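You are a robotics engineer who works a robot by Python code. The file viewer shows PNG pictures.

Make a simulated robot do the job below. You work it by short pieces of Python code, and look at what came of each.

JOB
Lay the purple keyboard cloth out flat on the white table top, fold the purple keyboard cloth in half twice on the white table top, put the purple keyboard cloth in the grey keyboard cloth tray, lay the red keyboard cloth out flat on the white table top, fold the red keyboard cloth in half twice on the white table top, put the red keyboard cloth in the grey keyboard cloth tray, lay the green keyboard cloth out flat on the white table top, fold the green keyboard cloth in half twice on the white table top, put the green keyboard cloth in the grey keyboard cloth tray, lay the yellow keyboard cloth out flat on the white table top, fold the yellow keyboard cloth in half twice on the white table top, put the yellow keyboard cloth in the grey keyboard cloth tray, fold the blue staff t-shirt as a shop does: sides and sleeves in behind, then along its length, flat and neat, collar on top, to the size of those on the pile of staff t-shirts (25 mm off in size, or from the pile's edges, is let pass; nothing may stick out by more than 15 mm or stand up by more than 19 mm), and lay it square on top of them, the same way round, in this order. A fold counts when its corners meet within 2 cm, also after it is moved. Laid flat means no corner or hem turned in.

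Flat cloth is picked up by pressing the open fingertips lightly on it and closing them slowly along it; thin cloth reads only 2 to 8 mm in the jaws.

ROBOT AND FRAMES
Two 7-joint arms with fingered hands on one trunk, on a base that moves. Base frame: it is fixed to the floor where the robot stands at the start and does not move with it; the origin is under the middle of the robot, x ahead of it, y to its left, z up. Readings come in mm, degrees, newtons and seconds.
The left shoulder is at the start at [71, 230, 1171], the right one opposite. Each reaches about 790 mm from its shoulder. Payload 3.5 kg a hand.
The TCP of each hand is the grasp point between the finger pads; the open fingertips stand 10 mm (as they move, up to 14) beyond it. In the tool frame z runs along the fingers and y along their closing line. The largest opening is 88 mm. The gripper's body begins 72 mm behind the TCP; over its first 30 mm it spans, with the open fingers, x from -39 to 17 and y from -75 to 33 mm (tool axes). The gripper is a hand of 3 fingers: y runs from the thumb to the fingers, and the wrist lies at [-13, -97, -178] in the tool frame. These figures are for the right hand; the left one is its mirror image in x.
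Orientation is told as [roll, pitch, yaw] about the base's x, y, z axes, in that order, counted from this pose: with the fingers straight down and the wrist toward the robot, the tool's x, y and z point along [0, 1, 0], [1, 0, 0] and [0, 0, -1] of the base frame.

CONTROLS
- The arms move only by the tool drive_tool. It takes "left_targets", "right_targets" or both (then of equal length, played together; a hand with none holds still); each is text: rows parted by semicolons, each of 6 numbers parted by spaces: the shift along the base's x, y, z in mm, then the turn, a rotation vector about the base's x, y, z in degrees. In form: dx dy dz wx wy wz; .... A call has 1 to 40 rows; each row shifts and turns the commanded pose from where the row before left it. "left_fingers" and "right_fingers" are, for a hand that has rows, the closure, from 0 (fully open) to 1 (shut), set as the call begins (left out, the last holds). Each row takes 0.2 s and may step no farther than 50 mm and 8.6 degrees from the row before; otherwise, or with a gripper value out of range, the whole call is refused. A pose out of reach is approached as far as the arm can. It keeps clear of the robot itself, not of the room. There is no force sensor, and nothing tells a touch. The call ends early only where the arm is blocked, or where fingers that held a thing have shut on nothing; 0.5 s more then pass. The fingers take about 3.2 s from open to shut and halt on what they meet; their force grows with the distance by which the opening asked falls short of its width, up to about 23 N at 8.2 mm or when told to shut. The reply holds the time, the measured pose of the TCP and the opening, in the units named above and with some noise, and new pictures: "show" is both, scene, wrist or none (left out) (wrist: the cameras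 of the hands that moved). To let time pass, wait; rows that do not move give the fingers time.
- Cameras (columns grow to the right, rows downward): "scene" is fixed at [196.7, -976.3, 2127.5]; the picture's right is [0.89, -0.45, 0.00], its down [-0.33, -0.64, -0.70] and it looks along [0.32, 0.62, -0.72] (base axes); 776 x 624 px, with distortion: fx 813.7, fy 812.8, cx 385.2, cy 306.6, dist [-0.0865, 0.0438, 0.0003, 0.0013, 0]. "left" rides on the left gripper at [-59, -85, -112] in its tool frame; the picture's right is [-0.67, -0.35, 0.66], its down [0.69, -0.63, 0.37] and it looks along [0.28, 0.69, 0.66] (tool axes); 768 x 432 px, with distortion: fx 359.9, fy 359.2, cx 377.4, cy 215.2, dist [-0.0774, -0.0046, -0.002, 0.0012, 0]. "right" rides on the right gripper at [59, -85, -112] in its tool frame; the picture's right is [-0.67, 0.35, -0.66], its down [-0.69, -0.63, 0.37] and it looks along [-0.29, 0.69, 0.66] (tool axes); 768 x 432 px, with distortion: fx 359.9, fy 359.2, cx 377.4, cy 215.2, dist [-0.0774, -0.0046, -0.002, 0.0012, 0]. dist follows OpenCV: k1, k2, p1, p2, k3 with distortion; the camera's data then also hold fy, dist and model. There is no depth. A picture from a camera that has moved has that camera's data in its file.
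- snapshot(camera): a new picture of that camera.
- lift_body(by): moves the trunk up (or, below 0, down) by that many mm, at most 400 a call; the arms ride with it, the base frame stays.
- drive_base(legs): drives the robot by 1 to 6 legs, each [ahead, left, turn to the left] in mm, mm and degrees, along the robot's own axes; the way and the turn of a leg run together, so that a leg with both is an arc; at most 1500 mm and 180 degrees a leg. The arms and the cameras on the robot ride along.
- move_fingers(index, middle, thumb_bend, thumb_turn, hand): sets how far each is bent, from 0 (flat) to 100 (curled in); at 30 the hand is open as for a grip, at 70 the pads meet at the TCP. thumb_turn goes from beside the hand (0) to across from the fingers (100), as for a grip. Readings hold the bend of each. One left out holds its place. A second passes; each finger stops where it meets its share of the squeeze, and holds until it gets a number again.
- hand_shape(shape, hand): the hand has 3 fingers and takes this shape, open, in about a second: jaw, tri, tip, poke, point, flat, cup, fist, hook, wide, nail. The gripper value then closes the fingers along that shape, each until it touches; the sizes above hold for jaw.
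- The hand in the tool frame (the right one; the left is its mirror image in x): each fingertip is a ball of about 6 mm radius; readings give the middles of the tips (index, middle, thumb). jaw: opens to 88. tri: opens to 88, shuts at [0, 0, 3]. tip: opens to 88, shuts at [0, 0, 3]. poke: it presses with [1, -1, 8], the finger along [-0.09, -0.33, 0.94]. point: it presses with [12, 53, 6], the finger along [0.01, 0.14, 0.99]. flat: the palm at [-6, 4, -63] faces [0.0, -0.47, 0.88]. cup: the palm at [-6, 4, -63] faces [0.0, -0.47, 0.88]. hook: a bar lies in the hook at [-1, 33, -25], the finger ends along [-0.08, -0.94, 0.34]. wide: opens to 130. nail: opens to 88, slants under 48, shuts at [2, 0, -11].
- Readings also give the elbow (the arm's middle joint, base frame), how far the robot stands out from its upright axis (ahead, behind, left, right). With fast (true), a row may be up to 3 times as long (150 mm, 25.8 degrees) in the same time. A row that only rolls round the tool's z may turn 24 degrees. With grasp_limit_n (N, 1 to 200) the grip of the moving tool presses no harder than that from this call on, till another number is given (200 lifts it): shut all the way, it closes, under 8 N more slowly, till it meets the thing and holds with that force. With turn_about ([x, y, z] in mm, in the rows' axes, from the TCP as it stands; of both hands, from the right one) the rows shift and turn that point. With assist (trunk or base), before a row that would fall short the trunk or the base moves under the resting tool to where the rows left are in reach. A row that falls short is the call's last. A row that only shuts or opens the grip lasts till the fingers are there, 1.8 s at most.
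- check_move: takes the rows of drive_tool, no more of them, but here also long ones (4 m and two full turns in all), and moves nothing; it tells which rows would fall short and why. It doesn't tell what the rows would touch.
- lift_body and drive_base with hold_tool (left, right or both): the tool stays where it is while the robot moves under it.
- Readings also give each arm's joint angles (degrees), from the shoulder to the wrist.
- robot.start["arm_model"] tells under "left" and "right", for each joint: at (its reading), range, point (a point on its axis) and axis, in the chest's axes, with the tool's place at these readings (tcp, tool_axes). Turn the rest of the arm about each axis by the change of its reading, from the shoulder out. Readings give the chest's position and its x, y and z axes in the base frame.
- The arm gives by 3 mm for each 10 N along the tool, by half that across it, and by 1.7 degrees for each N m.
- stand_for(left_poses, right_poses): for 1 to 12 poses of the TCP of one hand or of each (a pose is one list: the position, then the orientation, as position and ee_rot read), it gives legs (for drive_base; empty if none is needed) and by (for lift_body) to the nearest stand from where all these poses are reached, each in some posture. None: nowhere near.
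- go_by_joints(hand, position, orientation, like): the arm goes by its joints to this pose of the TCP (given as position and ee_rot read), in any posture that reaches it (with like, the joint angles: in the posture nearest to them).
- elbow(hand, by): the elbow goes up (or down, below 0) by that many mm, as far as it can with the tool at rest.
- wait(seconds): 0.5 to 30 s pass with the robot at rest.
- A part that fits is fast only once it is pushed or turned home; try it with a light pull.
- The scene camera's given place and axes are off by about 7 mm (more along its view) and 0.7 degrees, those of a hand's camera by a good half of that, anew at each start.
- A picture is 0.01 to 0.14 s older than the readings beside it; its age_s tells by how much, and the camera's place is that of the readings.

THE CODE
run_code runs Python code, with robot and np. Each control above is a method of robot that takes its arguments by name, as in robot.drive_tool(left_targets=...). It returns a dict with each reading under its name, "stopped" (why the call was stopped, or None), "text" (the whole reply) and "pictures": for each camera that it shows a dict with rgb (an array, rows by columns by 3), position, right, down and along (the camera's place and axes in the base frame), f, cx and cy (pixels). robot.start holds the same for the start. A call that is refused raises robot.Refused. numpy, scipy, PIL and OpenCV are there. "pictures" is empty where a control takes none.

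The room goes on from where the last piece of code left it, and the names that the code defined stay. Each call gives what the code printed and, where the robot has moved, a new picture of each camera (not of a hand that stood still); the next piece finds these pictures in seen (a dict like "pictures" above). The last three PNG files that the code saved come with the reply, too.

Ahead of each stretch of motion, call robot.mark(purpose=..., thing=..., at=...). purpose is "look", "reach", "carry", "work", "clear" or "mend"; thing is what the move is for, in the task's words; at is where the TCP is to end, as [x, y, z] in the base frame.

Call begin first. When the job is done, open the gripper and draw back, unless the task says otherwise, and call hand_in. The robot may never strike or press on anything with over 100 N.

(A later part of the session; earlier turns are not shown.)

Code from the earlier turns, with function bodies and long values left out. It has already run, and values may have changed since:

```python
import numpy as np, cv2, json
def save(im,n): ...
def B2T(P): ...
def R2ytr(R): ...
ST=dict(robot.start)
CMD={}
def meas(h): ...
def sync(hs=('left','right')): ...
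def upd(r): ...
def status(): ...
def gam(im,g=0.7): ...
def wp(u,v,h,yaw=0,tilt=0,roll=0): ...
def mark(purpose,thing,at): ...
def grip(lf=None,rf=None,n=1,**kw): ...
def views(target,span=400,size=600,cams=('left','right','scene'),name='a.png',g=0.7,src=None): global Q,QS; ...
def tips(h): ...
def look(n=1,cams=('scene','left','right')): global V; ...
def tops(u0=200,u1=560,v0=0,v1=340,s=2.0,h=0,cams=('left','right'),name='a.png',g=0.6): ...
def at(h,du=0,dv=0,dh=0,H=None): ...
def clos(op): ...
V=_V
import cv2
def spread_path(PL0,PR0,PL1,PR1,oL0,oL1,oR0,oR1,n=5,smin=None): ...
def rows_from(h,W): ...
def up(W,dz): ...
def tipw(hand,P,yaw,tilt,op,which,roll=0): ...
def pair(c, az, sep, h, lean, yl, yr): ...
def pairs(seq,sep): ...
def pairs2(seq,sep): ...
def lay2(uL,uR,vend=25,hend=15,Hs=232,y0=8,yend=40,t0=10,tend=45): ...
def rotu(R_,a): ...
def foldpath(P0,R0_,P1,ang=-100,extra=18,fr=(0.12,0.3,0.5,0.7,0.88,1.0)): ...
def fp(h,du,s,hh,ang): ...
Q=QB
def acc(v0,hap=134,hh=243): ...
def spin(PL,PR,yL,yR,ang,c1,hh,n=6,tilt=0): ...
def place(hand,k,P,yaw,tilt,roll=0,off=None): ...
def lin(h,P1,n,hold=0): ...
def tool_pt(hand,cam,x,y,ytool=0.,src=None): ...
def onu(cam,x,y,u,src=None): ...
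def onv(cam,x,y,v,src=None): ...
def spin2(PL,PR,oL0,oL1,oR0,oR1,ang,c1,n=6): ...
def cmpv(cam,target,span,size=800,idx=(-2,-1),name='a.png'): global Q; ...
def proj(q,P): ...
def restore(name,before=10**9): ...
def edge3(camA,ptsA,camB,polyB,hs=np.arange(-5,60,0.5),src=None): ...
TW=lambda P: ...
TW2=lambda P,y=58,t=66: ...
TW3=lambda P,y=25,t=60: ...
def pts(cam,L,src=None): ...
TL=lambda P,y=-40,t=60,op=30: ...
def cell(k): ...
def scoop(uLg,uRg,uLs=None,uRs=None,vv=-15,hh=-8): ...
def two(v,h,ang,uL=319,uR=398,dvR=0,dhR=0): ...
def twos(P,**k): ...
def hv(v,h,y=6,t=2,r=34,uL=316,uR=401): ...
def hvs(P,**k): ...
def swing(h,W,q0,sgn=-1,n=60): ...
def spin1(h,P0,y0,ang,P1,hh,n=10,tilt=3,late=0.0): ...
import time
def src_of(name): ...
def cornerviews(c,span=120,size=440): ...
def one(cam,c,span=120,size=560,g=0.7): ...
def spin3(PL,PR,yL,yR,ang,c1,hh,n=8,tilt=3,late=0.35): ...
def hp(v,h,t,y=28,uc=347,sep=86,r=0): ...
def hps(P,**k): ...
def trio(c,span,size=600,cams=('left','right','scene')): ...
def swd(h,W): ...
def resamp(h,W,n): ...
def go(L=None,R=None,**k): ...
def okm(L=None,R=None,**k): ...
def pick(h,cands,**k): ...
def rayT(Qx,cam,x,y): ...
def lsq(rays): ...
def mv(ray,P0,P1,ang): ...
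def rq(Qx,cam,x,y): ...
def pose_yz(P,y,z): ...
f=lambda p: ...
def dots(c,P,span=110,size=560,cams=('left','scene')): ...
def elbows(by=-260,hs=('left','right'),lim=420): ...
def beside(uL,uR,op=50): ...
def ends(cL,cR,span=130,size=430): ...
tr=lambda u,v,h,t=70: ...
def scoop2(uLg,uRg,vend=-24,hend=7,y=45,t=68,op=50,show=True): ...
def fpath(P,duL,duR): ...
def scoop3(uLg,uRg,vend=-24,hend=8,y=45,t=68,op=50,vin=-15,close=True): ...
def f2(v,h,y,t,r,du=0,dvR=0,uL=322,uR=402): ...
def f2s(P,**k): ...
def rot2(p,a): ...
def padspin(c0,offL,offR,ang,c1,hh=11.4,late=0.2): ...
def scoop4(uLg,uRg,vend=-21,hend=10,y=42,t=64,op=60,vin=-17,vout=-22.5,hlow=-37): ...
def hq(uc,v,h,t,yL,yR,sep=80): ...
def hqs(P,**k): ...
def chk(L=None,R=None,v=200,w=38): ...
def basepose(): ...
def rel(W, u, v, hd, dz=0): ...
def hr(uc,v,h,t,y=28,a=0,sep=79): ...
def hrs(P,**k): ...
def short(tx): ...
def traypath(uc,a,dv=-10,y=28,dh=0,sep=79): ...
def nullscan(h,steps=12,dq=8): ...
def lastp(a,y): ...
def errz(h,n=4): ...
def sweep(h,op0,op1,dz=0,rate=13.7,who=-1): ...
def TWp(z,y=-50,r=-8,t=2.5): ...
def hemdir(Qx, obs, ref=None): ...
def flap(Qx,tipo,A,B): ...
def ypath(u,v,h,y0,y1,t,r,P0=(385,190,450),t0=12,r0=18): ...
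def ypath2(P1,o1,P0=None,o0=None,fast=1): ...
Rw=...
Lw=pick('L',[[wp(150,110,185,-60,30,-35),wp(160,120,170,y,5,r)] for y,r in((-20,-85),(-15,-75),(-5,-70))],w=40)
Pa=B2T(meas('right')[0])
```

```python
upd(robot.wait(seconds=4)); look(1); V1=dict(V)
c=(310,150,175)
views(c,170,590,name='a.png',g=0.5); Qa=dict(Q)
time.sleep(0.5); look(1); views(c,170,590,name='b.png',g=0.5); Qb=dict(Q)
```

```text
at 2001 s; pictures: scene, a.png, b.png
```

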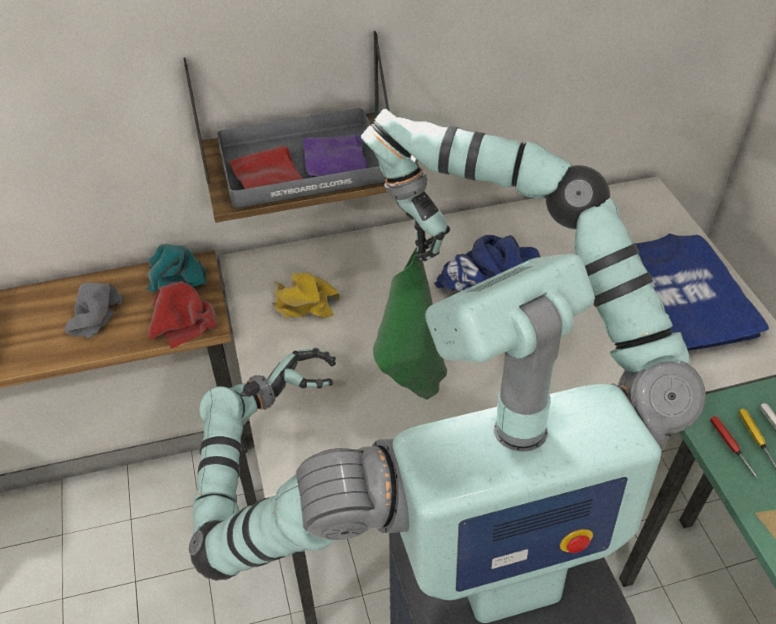

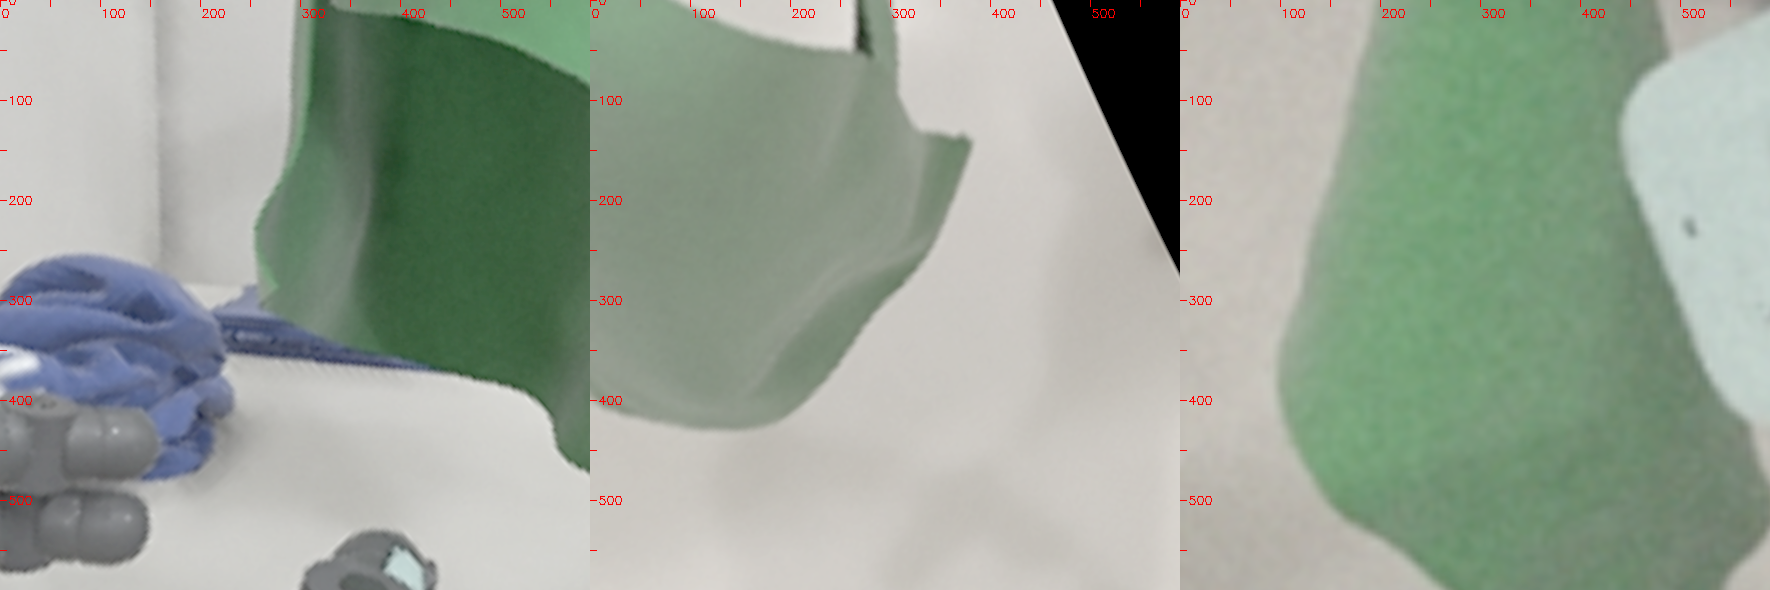

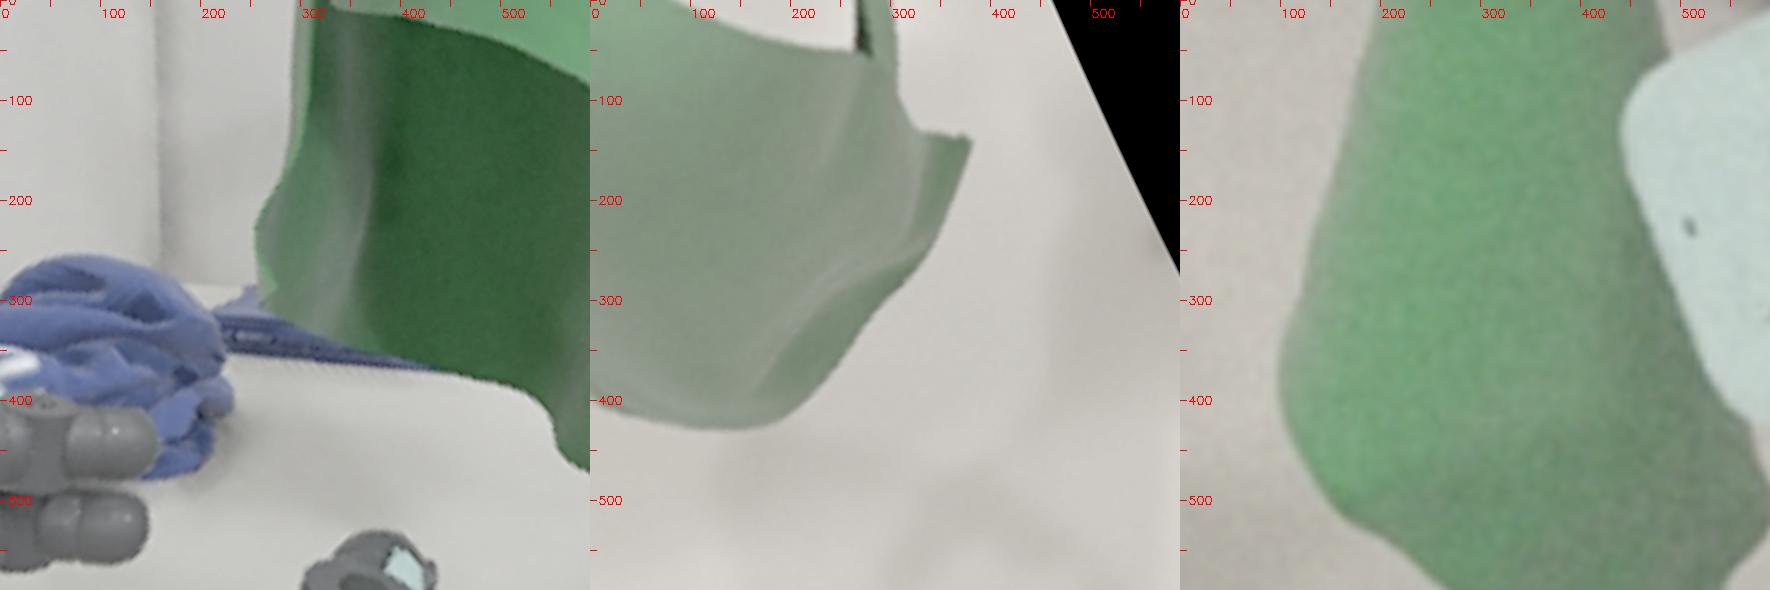

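```python
print(lsq([rq(Qb,'left',278,288),rq(Qb,'right',383,142)]),lsq([rq(Qb,'left',258,305),rq(Qb,'right',383,142)]))
HS=np.arange(120,260,0.5)
o=edge3('right',[(383,142),(360,200),(335,255),(290,305),(245,365),(190,420)],'left',[(278,288),(258,305),(300,325),(350,345),(430,368),(520,390)],HS,Qb)
o=edge3('right',[(365,136),(345,135),(320,128),(307,95)],'left',[(278,288),(262,262),(255,235),(265,205),(300,150),(312,100),(312,20)],HS,Qb)
save(np.hstack([one('left',(305,152,182),70,800,0.5),one('right',(305,152,182),70,800,0.5)]),'a.png')
```

```text
(array([261.7, 142.4, 186.1]), [2.1, 2.1]) (array([260.1, 144.4, 182.1]), [0.4, 0.4])
(383, 142) [260.3 144.1 182.5] 0.8
(360, 200) [277.3 148.7 180. ] 0.1
(335, 255) [294.1 152.4 178. ] 0.2
(290, 305) [312.4 150.  166. ] 0.3
(245, 365) [334.2 149.6 158.5] 0.6
(190, 420) [357.2 145.8 150. ] 0.3
(365, 136) [268.2 141.8 211. ] 0.3
(345, 135) [272.7 138.2 218. ] 0.6
(320, 128) [281.6 136.  250. ] 5.4
(307, 95) [277.  128.7 250. ] 30.1
at 2001 s; pictures: a.png
```

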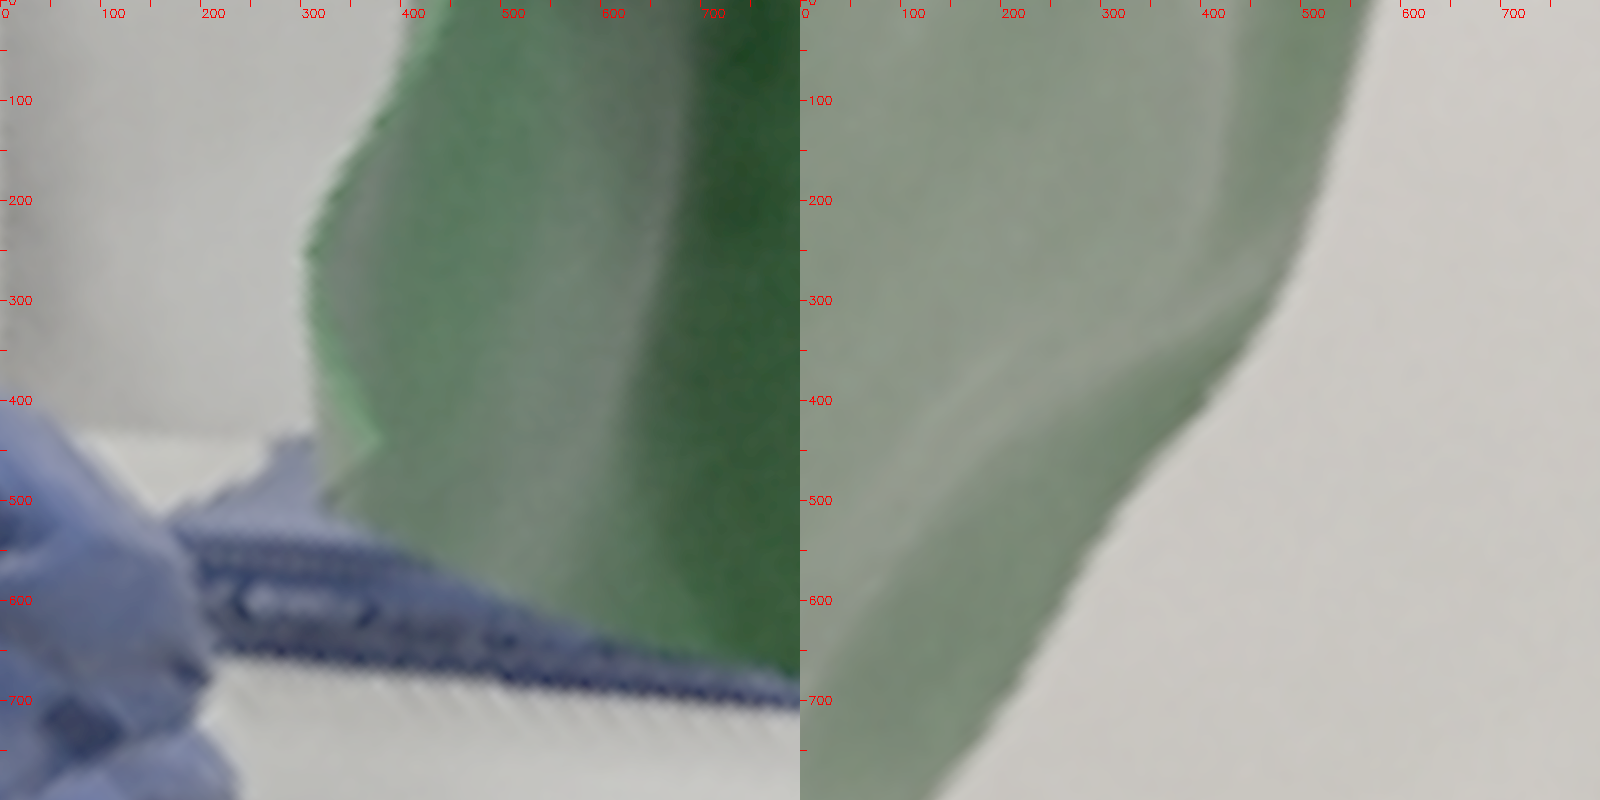

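```python
tp=np.array([261,143.5,185.]); bs=np.array([.85,.2,.49]); y=np.array([-.22,.97,.08]); z=np.array([.93,.19,.3]); gp=tp+18*bs+[0,0.7,0]; g4=gp-2*z+[0,-1,0]
mark('reach','green keyboard cloth',gp)
Lw=pick('L',[[pose_yz(g4-30*bs-30*zz,y,zz),pose_yz(g4-30*bs-3*zz,y,zz),pose_yz(g4,y,zz)] for zz in (z,np.array([.97,.2,.12]))])
go(L=Lw[:2],v=90,lf=clos(32)); look(1); a=dots(gp,[tp,gp],cams=('left','right'))
go(L=Lw[2],v=40,hold=2); look(1); b=dots(gp,[tp,gp],cams=('left','right')); status(); print(tips('left'))
save(np.hstack([a,b]),'a.png')
```

```text
left T [274.  145.8 193.3] ytr [  13.1    4.2 -107.7] open 32.1 err [-0.5 -0.6  0.1] elbow [  60.7 -261.1  108. ] q [  5.   8. -13. 101. 126. -29.  -1.]
right T [330.2  99.6 449.9] ytr [-149.5  -11.8   -0.1] open 0.0 err [ 0.2 -0.4 -0.1] elbow [518.6 -32.6 618. ] q [134.  26. -99.  60. -96. 151. -33.]
t 2005.5 base [ 336.5 -327. ] 0.2 chest [ 334.9 -326.2  410. ] bow 5.6 [-266.0, 189.0] stopped None
[[270.7 167.  200.7]
 [274.6 168.9 187.8]
 [281.6 124.6 192.7]]
at 2006 s; pictures: scene, left, a.png
```

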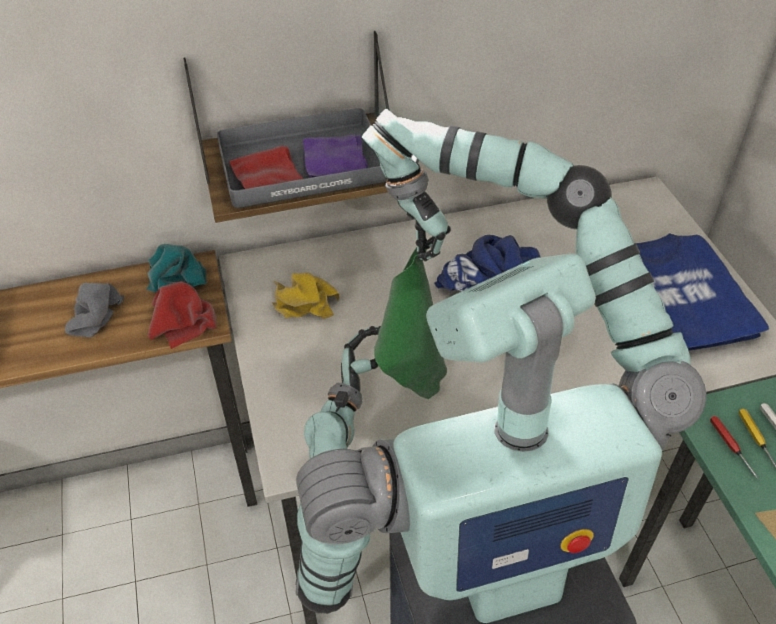

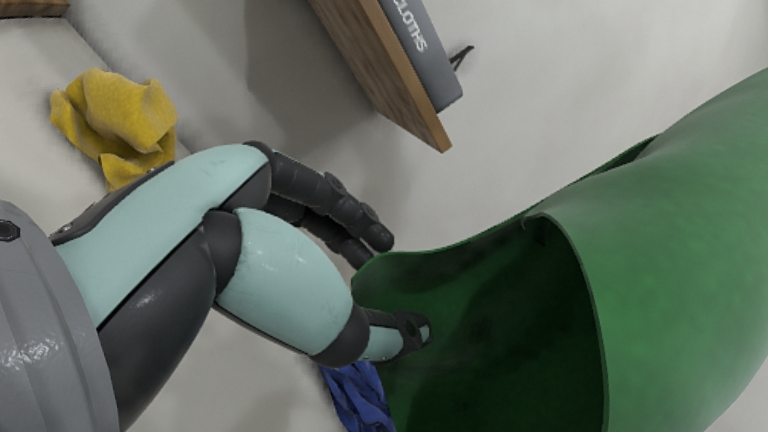

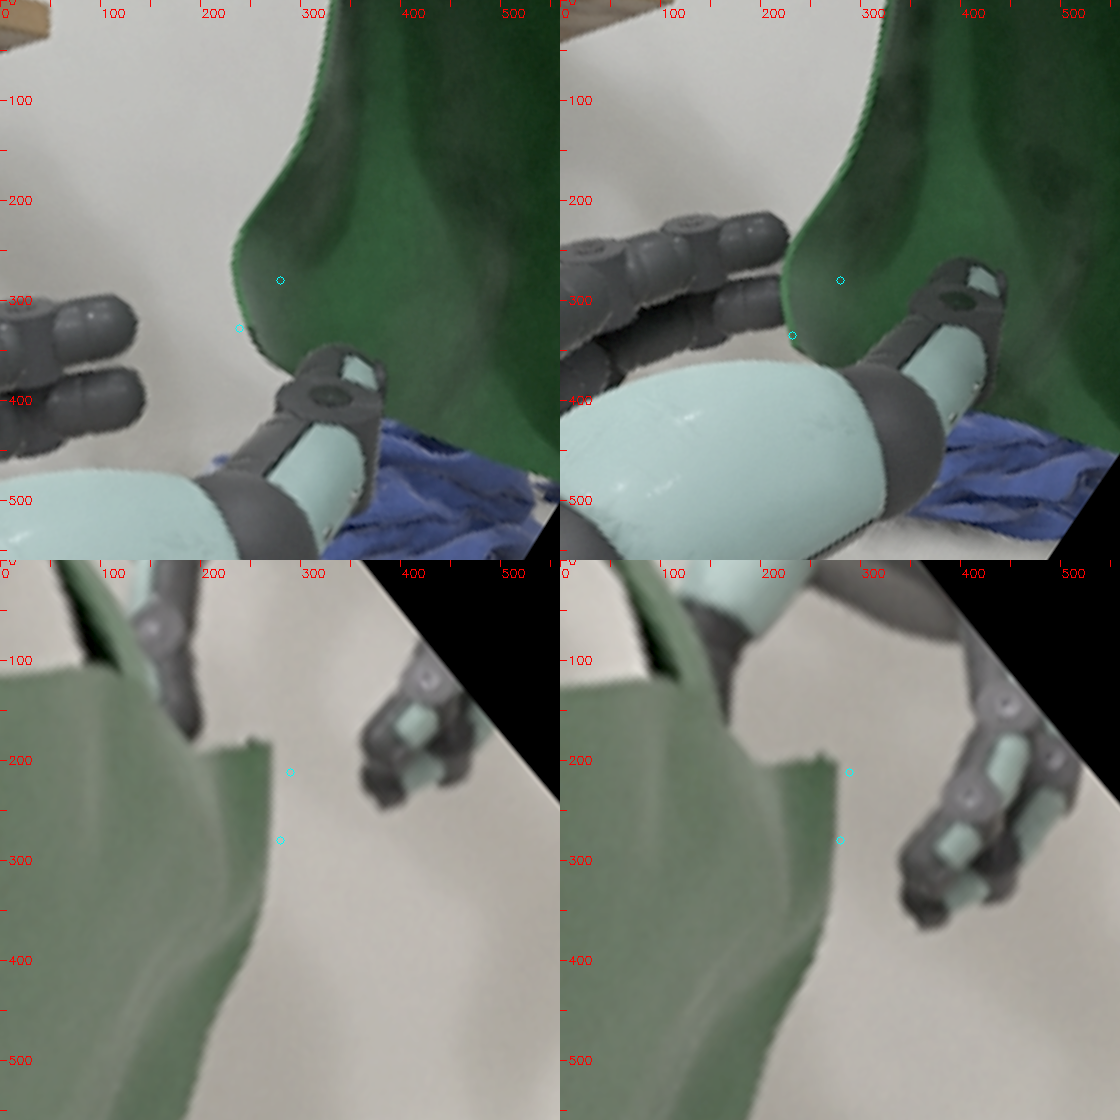

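```python
go(L=at('left',4,-1,0),v=20); grip(lf=1.0); look(1); a=dots(gp,[tp,B2T(meas('left')[0])],cams=('left','right')); save(a,'a.png')
sync(); PL0=B2T(CMD['left'][0]); PR0=B2T(CMD['right'][0]); print(np.linalg.norm(PL0-PR0))
mark('work','green keyboard cloth',(458,275,290))
for oR1 in ((8,10,20),(15,10,20),(22,12,20)):
    L,R=spread_path(PL0,PR0,(222,275,290),(458,275,290),(13,4,-108),(-8,10,-14),(210.5,-12,0),oR1,n=7,smin=232)
    ok,n,tx=chk(L,R,v=150,w=40); print(ok,n,'' if ok else short(tx))
    if ok: break
for w in L+R: print(B2T(w[0]).round(0),end=' ')
if ok:
    go(L=L,R=R,w=40,v=150); robot.wait(seconds=1.5); look(3); status()
    views((340,275,185),420,600,name='b.png')
```

```text
266.4093279147711
True 27 
[265. 163. 211.] [250. 183. 217.] [237. 202. 227.] [228. 221. 240.] [223. 239. 255.] [221. 257. 272.] [222. 275. 290.] [354. 126. 422.] [379. 149. 407.] [402. 174. 389.] [421. 198. 367.] [437. 224. 343.] [449. 249. 317.] [458. 275. 290.] left T [223.2 275.  289.7] ytr [ -7.9   9.8 -13.7] open 0.0 err [ 1.2  0.  -0.3] elbow [-54.2 -19.5 345. ] q [ 66.  46. -39.  98.  74. -83.  75.]
right T [457.4 274.4 289.8] ytr [ 7.8  9.9 20.3] open 0.0 err [-0.6 -0.6 -0.2] elbow [657.4 -41.4 612. ] q [ 132.   49. -144.   98.   13.   -6.  157.]
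t 2015.3 base [ 336.5 -327. ] 0.2 chest [ 335.4 -324.7  409.4] bow 5.7 [-266.0, 189.0] stopped None
at 2018 s; pictures: scene, right, left, a.png, b.png
```

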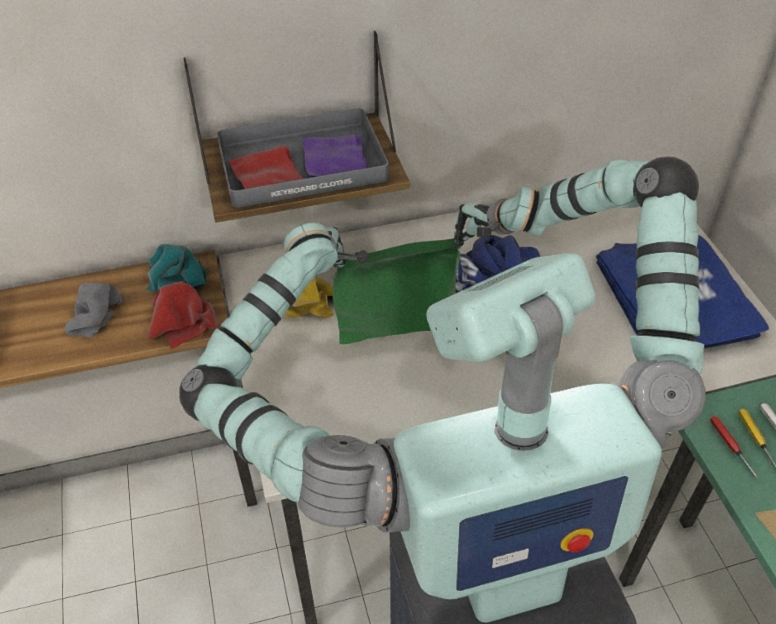

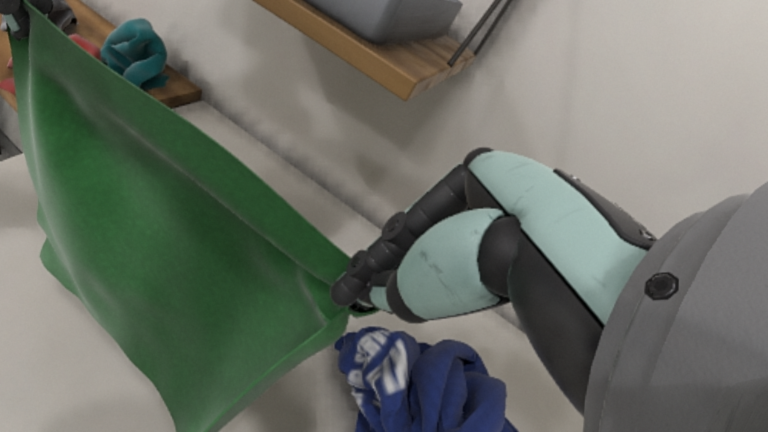

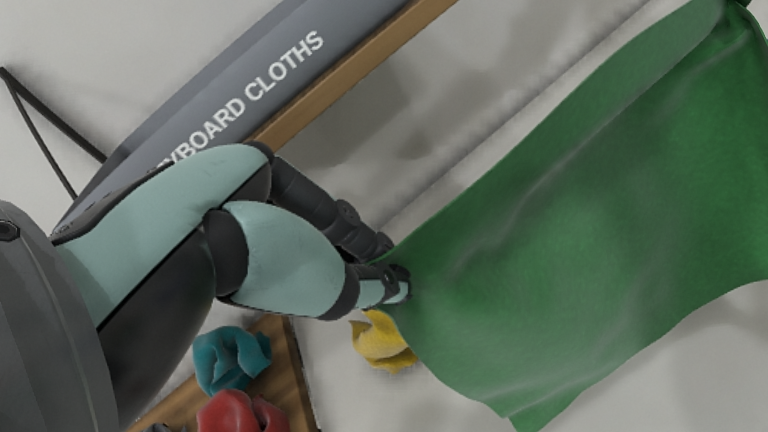

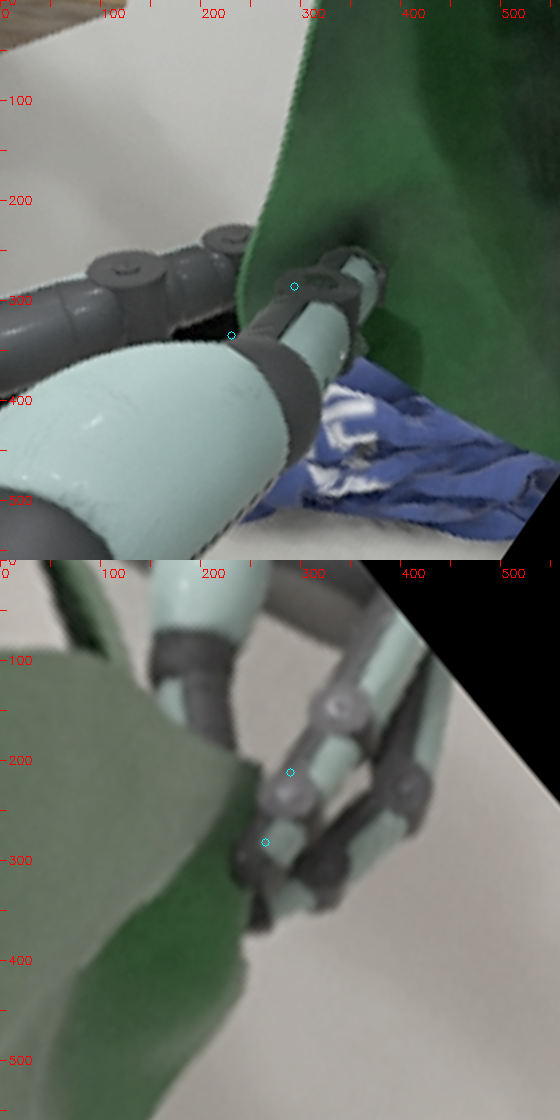

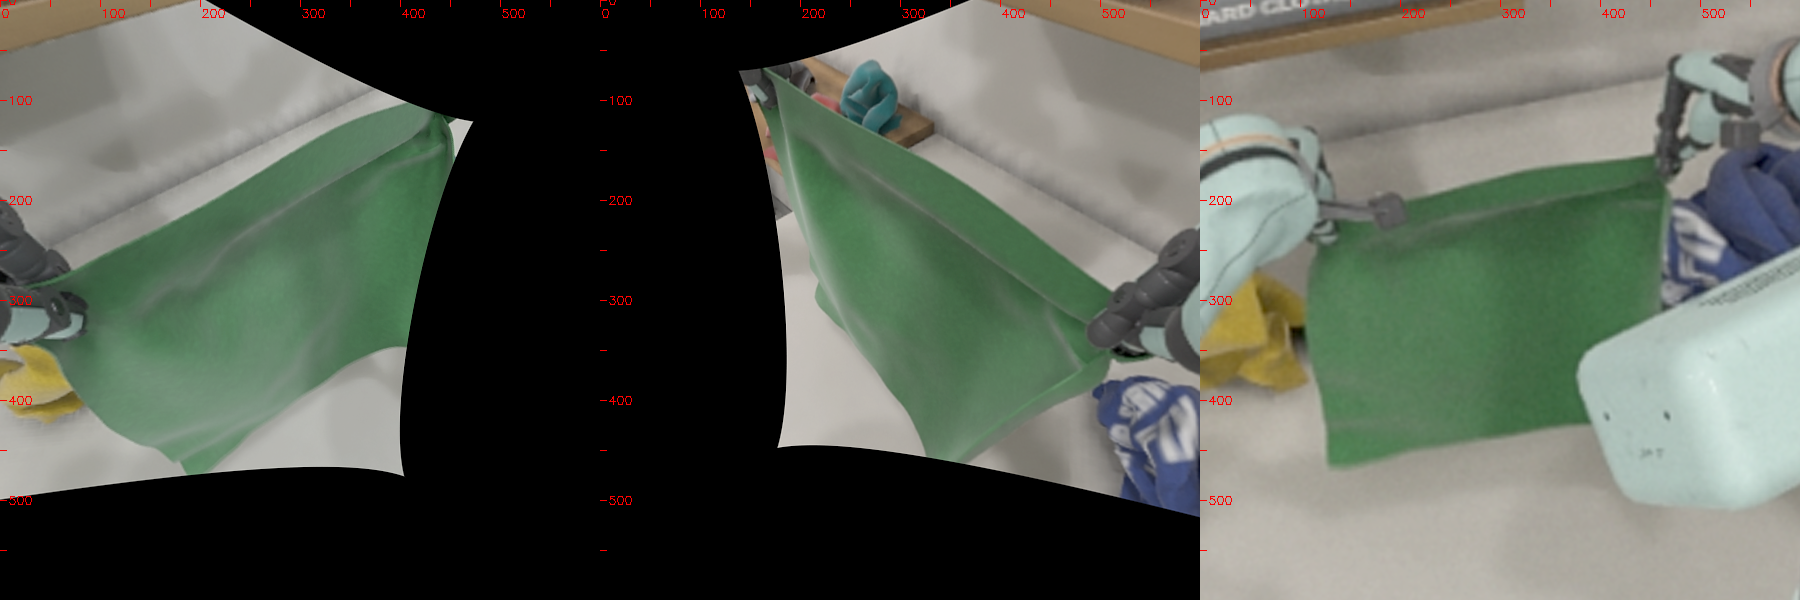

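```python
c=B2T(meas('right')[0]); save(np.hstack([one(k,c+[-10,0,-5],100,590,0.5) for k in ('left','right','scene')]),'a.png'); print(tips('right'),ST['right_bend'],ST['left_bend'])
save(gam(cv2.resize(V['right']['rgb'][220:370,270:450],None,fx=6,fy=6,interpolation=cv2.INTER_CUBIC),0.5),'b.png')
```

```text
[[455.2 265.  290.7]
 [463.3 282.3 281.7]
 [464.5 275.6 285.7]] [75.0, 68.0, 70.0, 100.0] [69.0, 72.0, 70.0, 100.0]
at 2018 s; pictures: a.png, b.png
```

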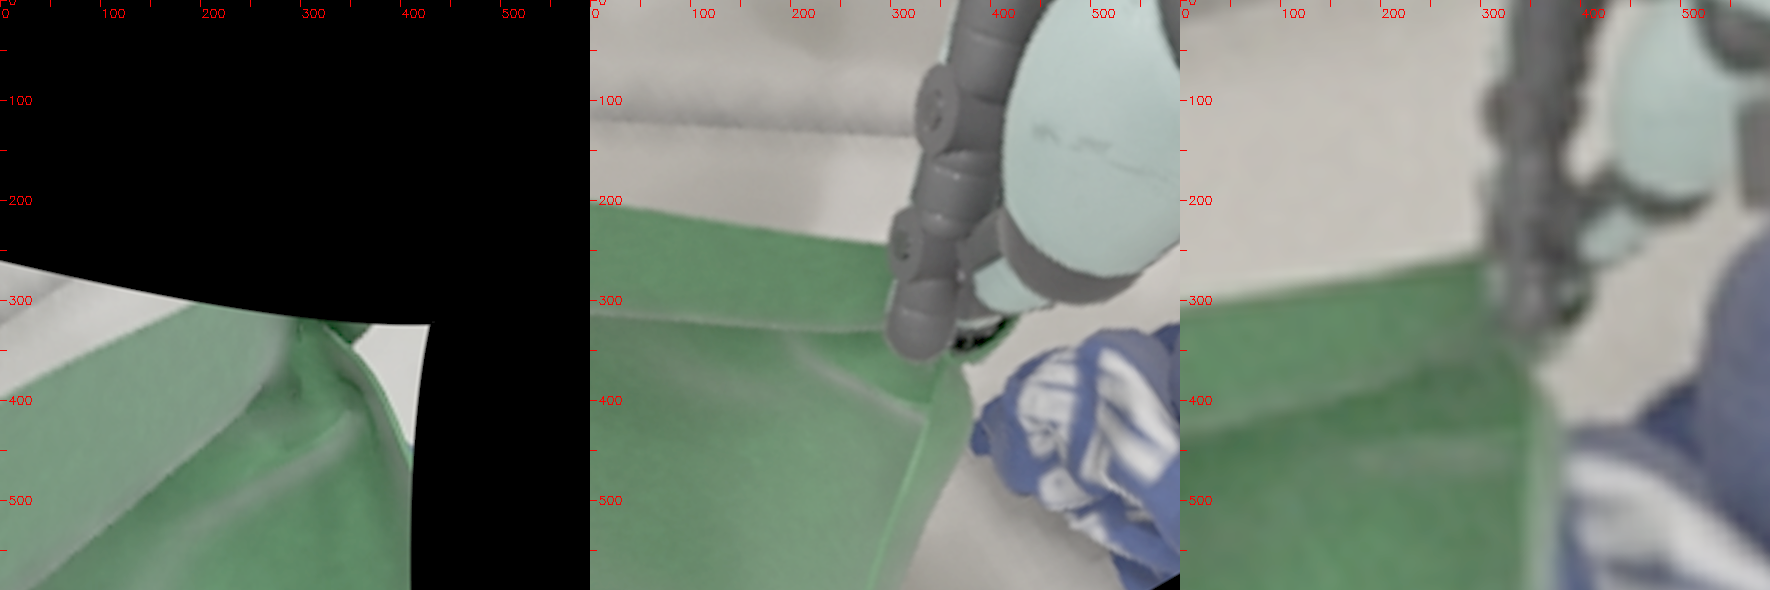

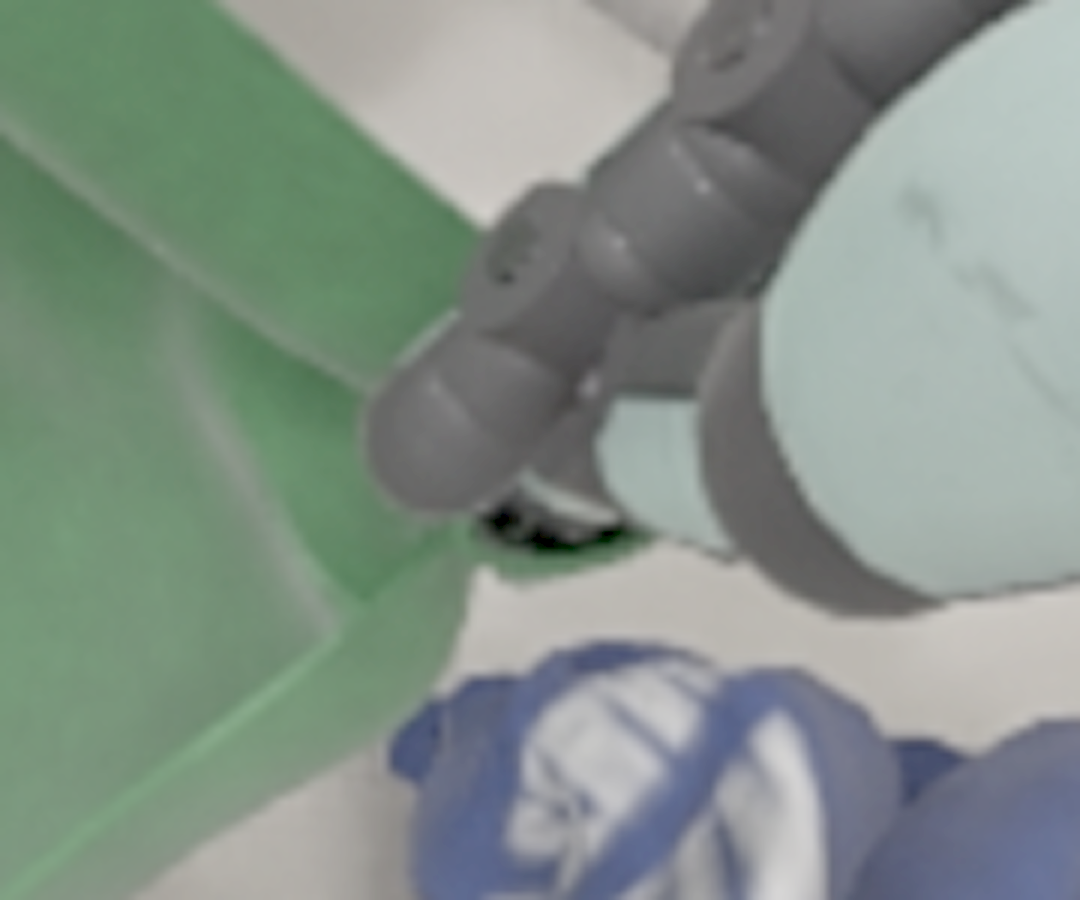

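```python
mark('work','green keyboard cloth',(486,45,15))
nullscan('right',8,12)
for uL,uR in ((228,480),):
    L,R=lay2(uL,uR,vend=42,hend=15,Hs=216,y0=14)
    ok,n,tx=chk([wp(224,290,275,-14,12,-14)]+L,[wp(474,290,275,20,12,20)]+R,v=130); print(ok,short(tx))
    print([B2T(w[0]).round() for w in R])
```

```text
1 [ 131.   51. -142.   98.   29.   -6.  140.] [664. -39. 607.]
1 [ 130.   52. -139.   98.   45.   -8.  122.] [673. -38. 601.]
1 [ 126.   55. -133.   98.   61.  -11.  106.] [688. -38. 590.]
1 [ 119.   60. -122.   99.   72.  -19.   92.] [713. -36. 565.]
-1 [ 133.   48. -145.   98.   -3.   -5.  175.] [652. -39. 614.]
-1 [ 134.   47. -147.   98.  -20.   -6.  192.] [646. -40. 618.]
-1 [ 135.   45. -149.   98.  -35.   -7.  210.] [637. -40. 621.]
-1 [ 136.   43. -153.   98.  -50.  -10.  228.] [624. -40. 626.]
True []
[array([480., 298., 243.]), array([480., 284., 219.]), array([480., 252., 196.]), array([480., 180., 134.]), array([480., 105.,  72.]), array([480.,  61.,  31.]), array([480.,  42.,  15.])]
at 2018 s; pictures: scene
```

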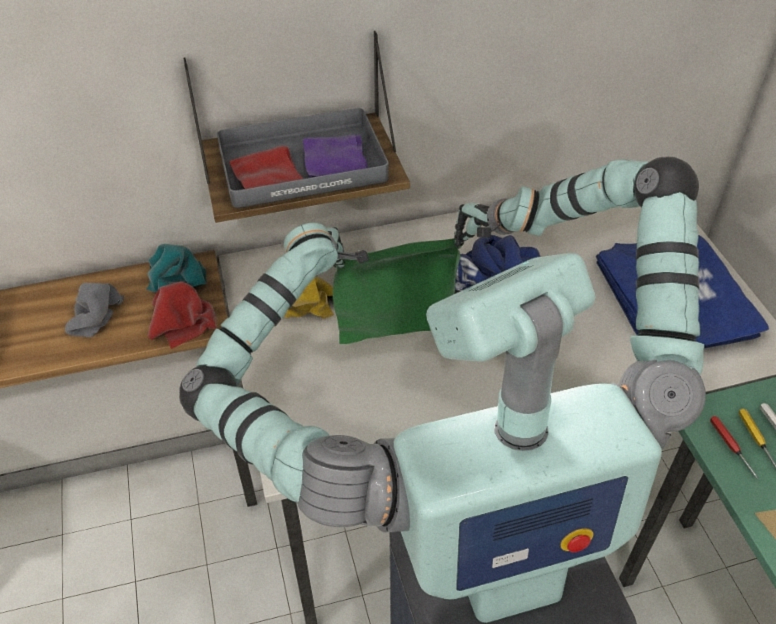

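```python
go(L=wp(214,288,272,-14,12,-14),R=wp(467,288,272,20,12,20),v=50)
elbows(); look(2); views((340,285,170),420,600,name='b.png',g=0.55)
L,R=lay2(213,468,vend=42,hend=15,Hs=218,y0=14)
if go(L=L,R=R,check=True):
    go(L=L,R=R,v=130); look(3); status()
    tops(170,510,-10,310,1.75,1,cams=['left','right','scene'],name='a.png')
```

```text
[(np.float64(333.0), array([ 63.,  46., -38.,  94.,  74., -74.,  61.])), (np.float64(559.0), array([ 118.,   56., -129.,   90.,   -7.,    6.,  151.]))]
11 rows: every row is in reach
left T [212.4  41.8  14.8] ytr [-40.4  44.8  -0. ] open 0.0 err [-0.6 -0.2 -0.2] elbow [ -82.4 -319.6  165. ] q [ -6.  39. -35. 109.   2.   6.  19.]
right T [469.   41.4  15.8] ytr [39.7 45.3 -0. ] open 0.0 err [ 1.  -0.6  0.8] elbow [ 790.5 -101.5  291. ] q [  50.   58. -112.  111.  -59.  -70.  157.]
t 2027.3 base [ 336.5 -327. ] 0.2 chest [ 335.9 -327.8  410.7] bow 5.5 [-266.0, 189.0] stopped None
at 2027 s; pictures: scene, right, left, b.png, a.png
```

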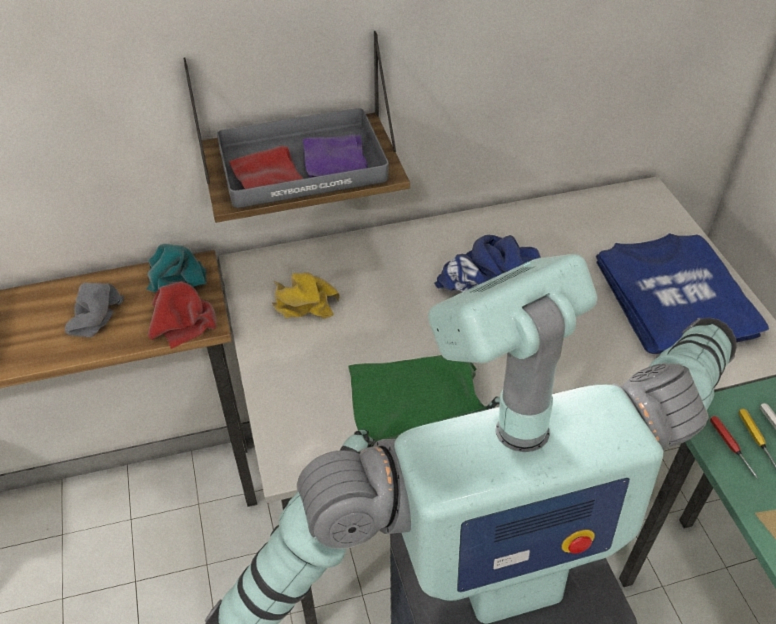

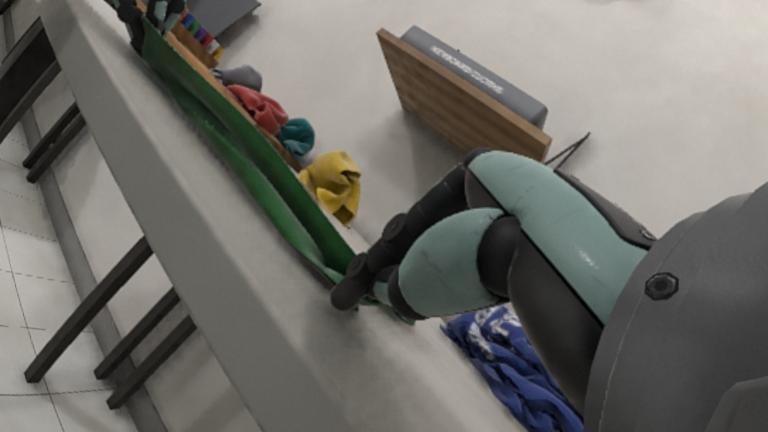

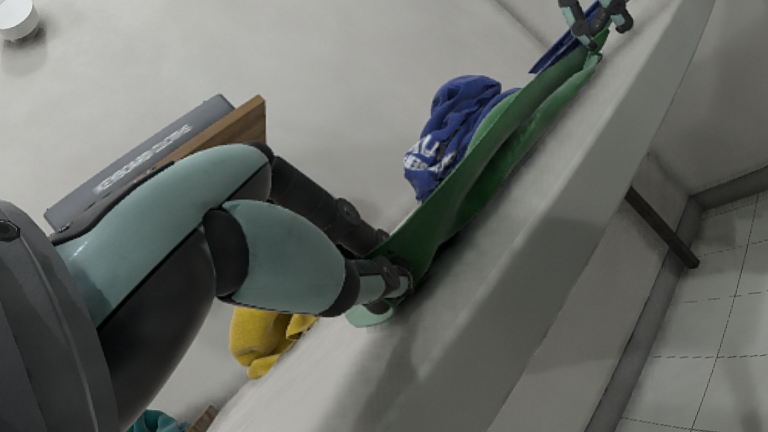

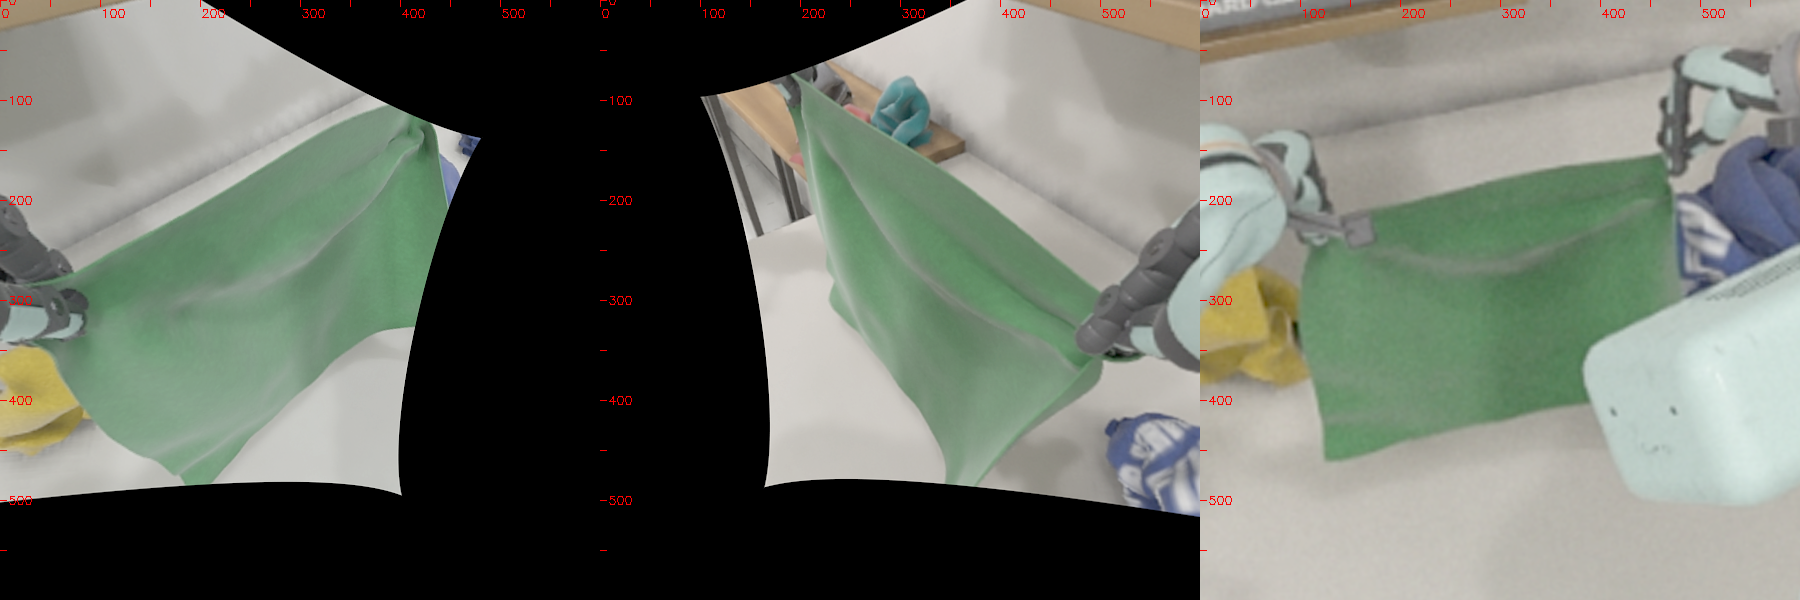

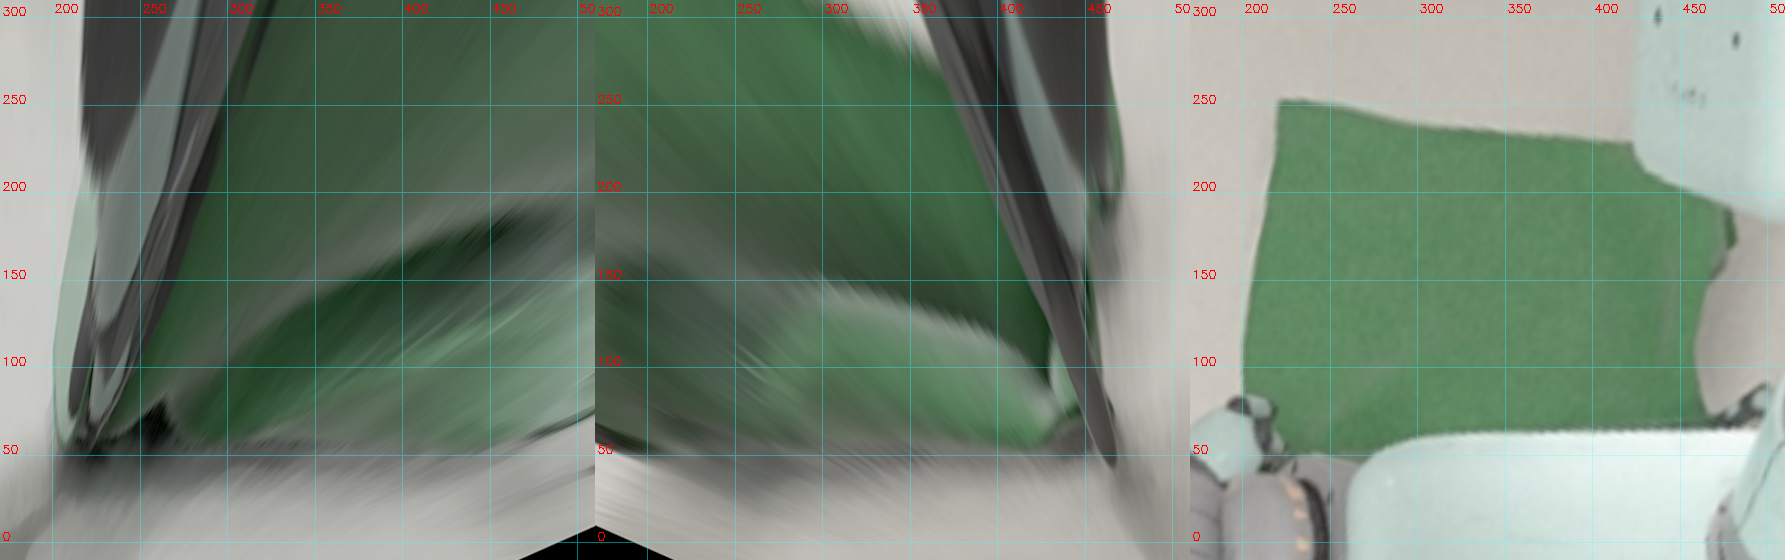

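```python
go(L=at('left',16,-6,-1),R=at('right',18,-10,0),v=50)
mark('clear','green keyboard cloth',(530,-10,60))
upd(robot.move_fingers(index=76,middle=61,thumb_bend=63,hand='right'))
go(L=at('left',0,0,5),R=at('right',0,0,5),lf=clos(16),v=20,hold=2)
go(L=[at('left',-14,-16,0),at('left',-30,-30,3),at('left',-42,-34,22)],R=[at('right',10,-18,0),at('right',26,-34,3),at('right',40,-38,22)],v=80)
mark('reach','green keyboard cloth',(480,100,12))
R=pick('R',[wp(480,95,115,y,t,0) for y,t in ((30,10),(35,15),(40,20))])
go(L=wp(215,75,115,-35,12,0),R=R,lf=clos(30),rf=clos(30))
look(4); status()
tops(170,540,-30,290,1.6,1,cams=['left','right','scene'],name='a.png')
views((440,130,0),280,850,cams=('left','right'),name='b.png',g=0.55)
```

```text
left T [210.6  75.2 114.7] ytr [-35.2  12.3  -0.2] open 29.1 err [-4.4  0.2 -0.3] elbow [-116.2 -177.5  218. ] q [ 23.  50. -37. 132.  48. -70.  50.]
right T [482.   95.3 116.1] ytr [30.2 10.2 -0.6] open 28.6 err [2.  0.3 1.1] elbow [769.  -42.6 465. ] q [  94.   66. -120.  131.   16.  -51.  119.]
t 2035.1 base [ 336.5 -327. ] 0.2 chest [ 335.8 -326.6  409.4] bow 5.6 [-266.0, 189.0] stopped None
at 2035 s; pictures: scene, right, left, a.png, b.png
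```

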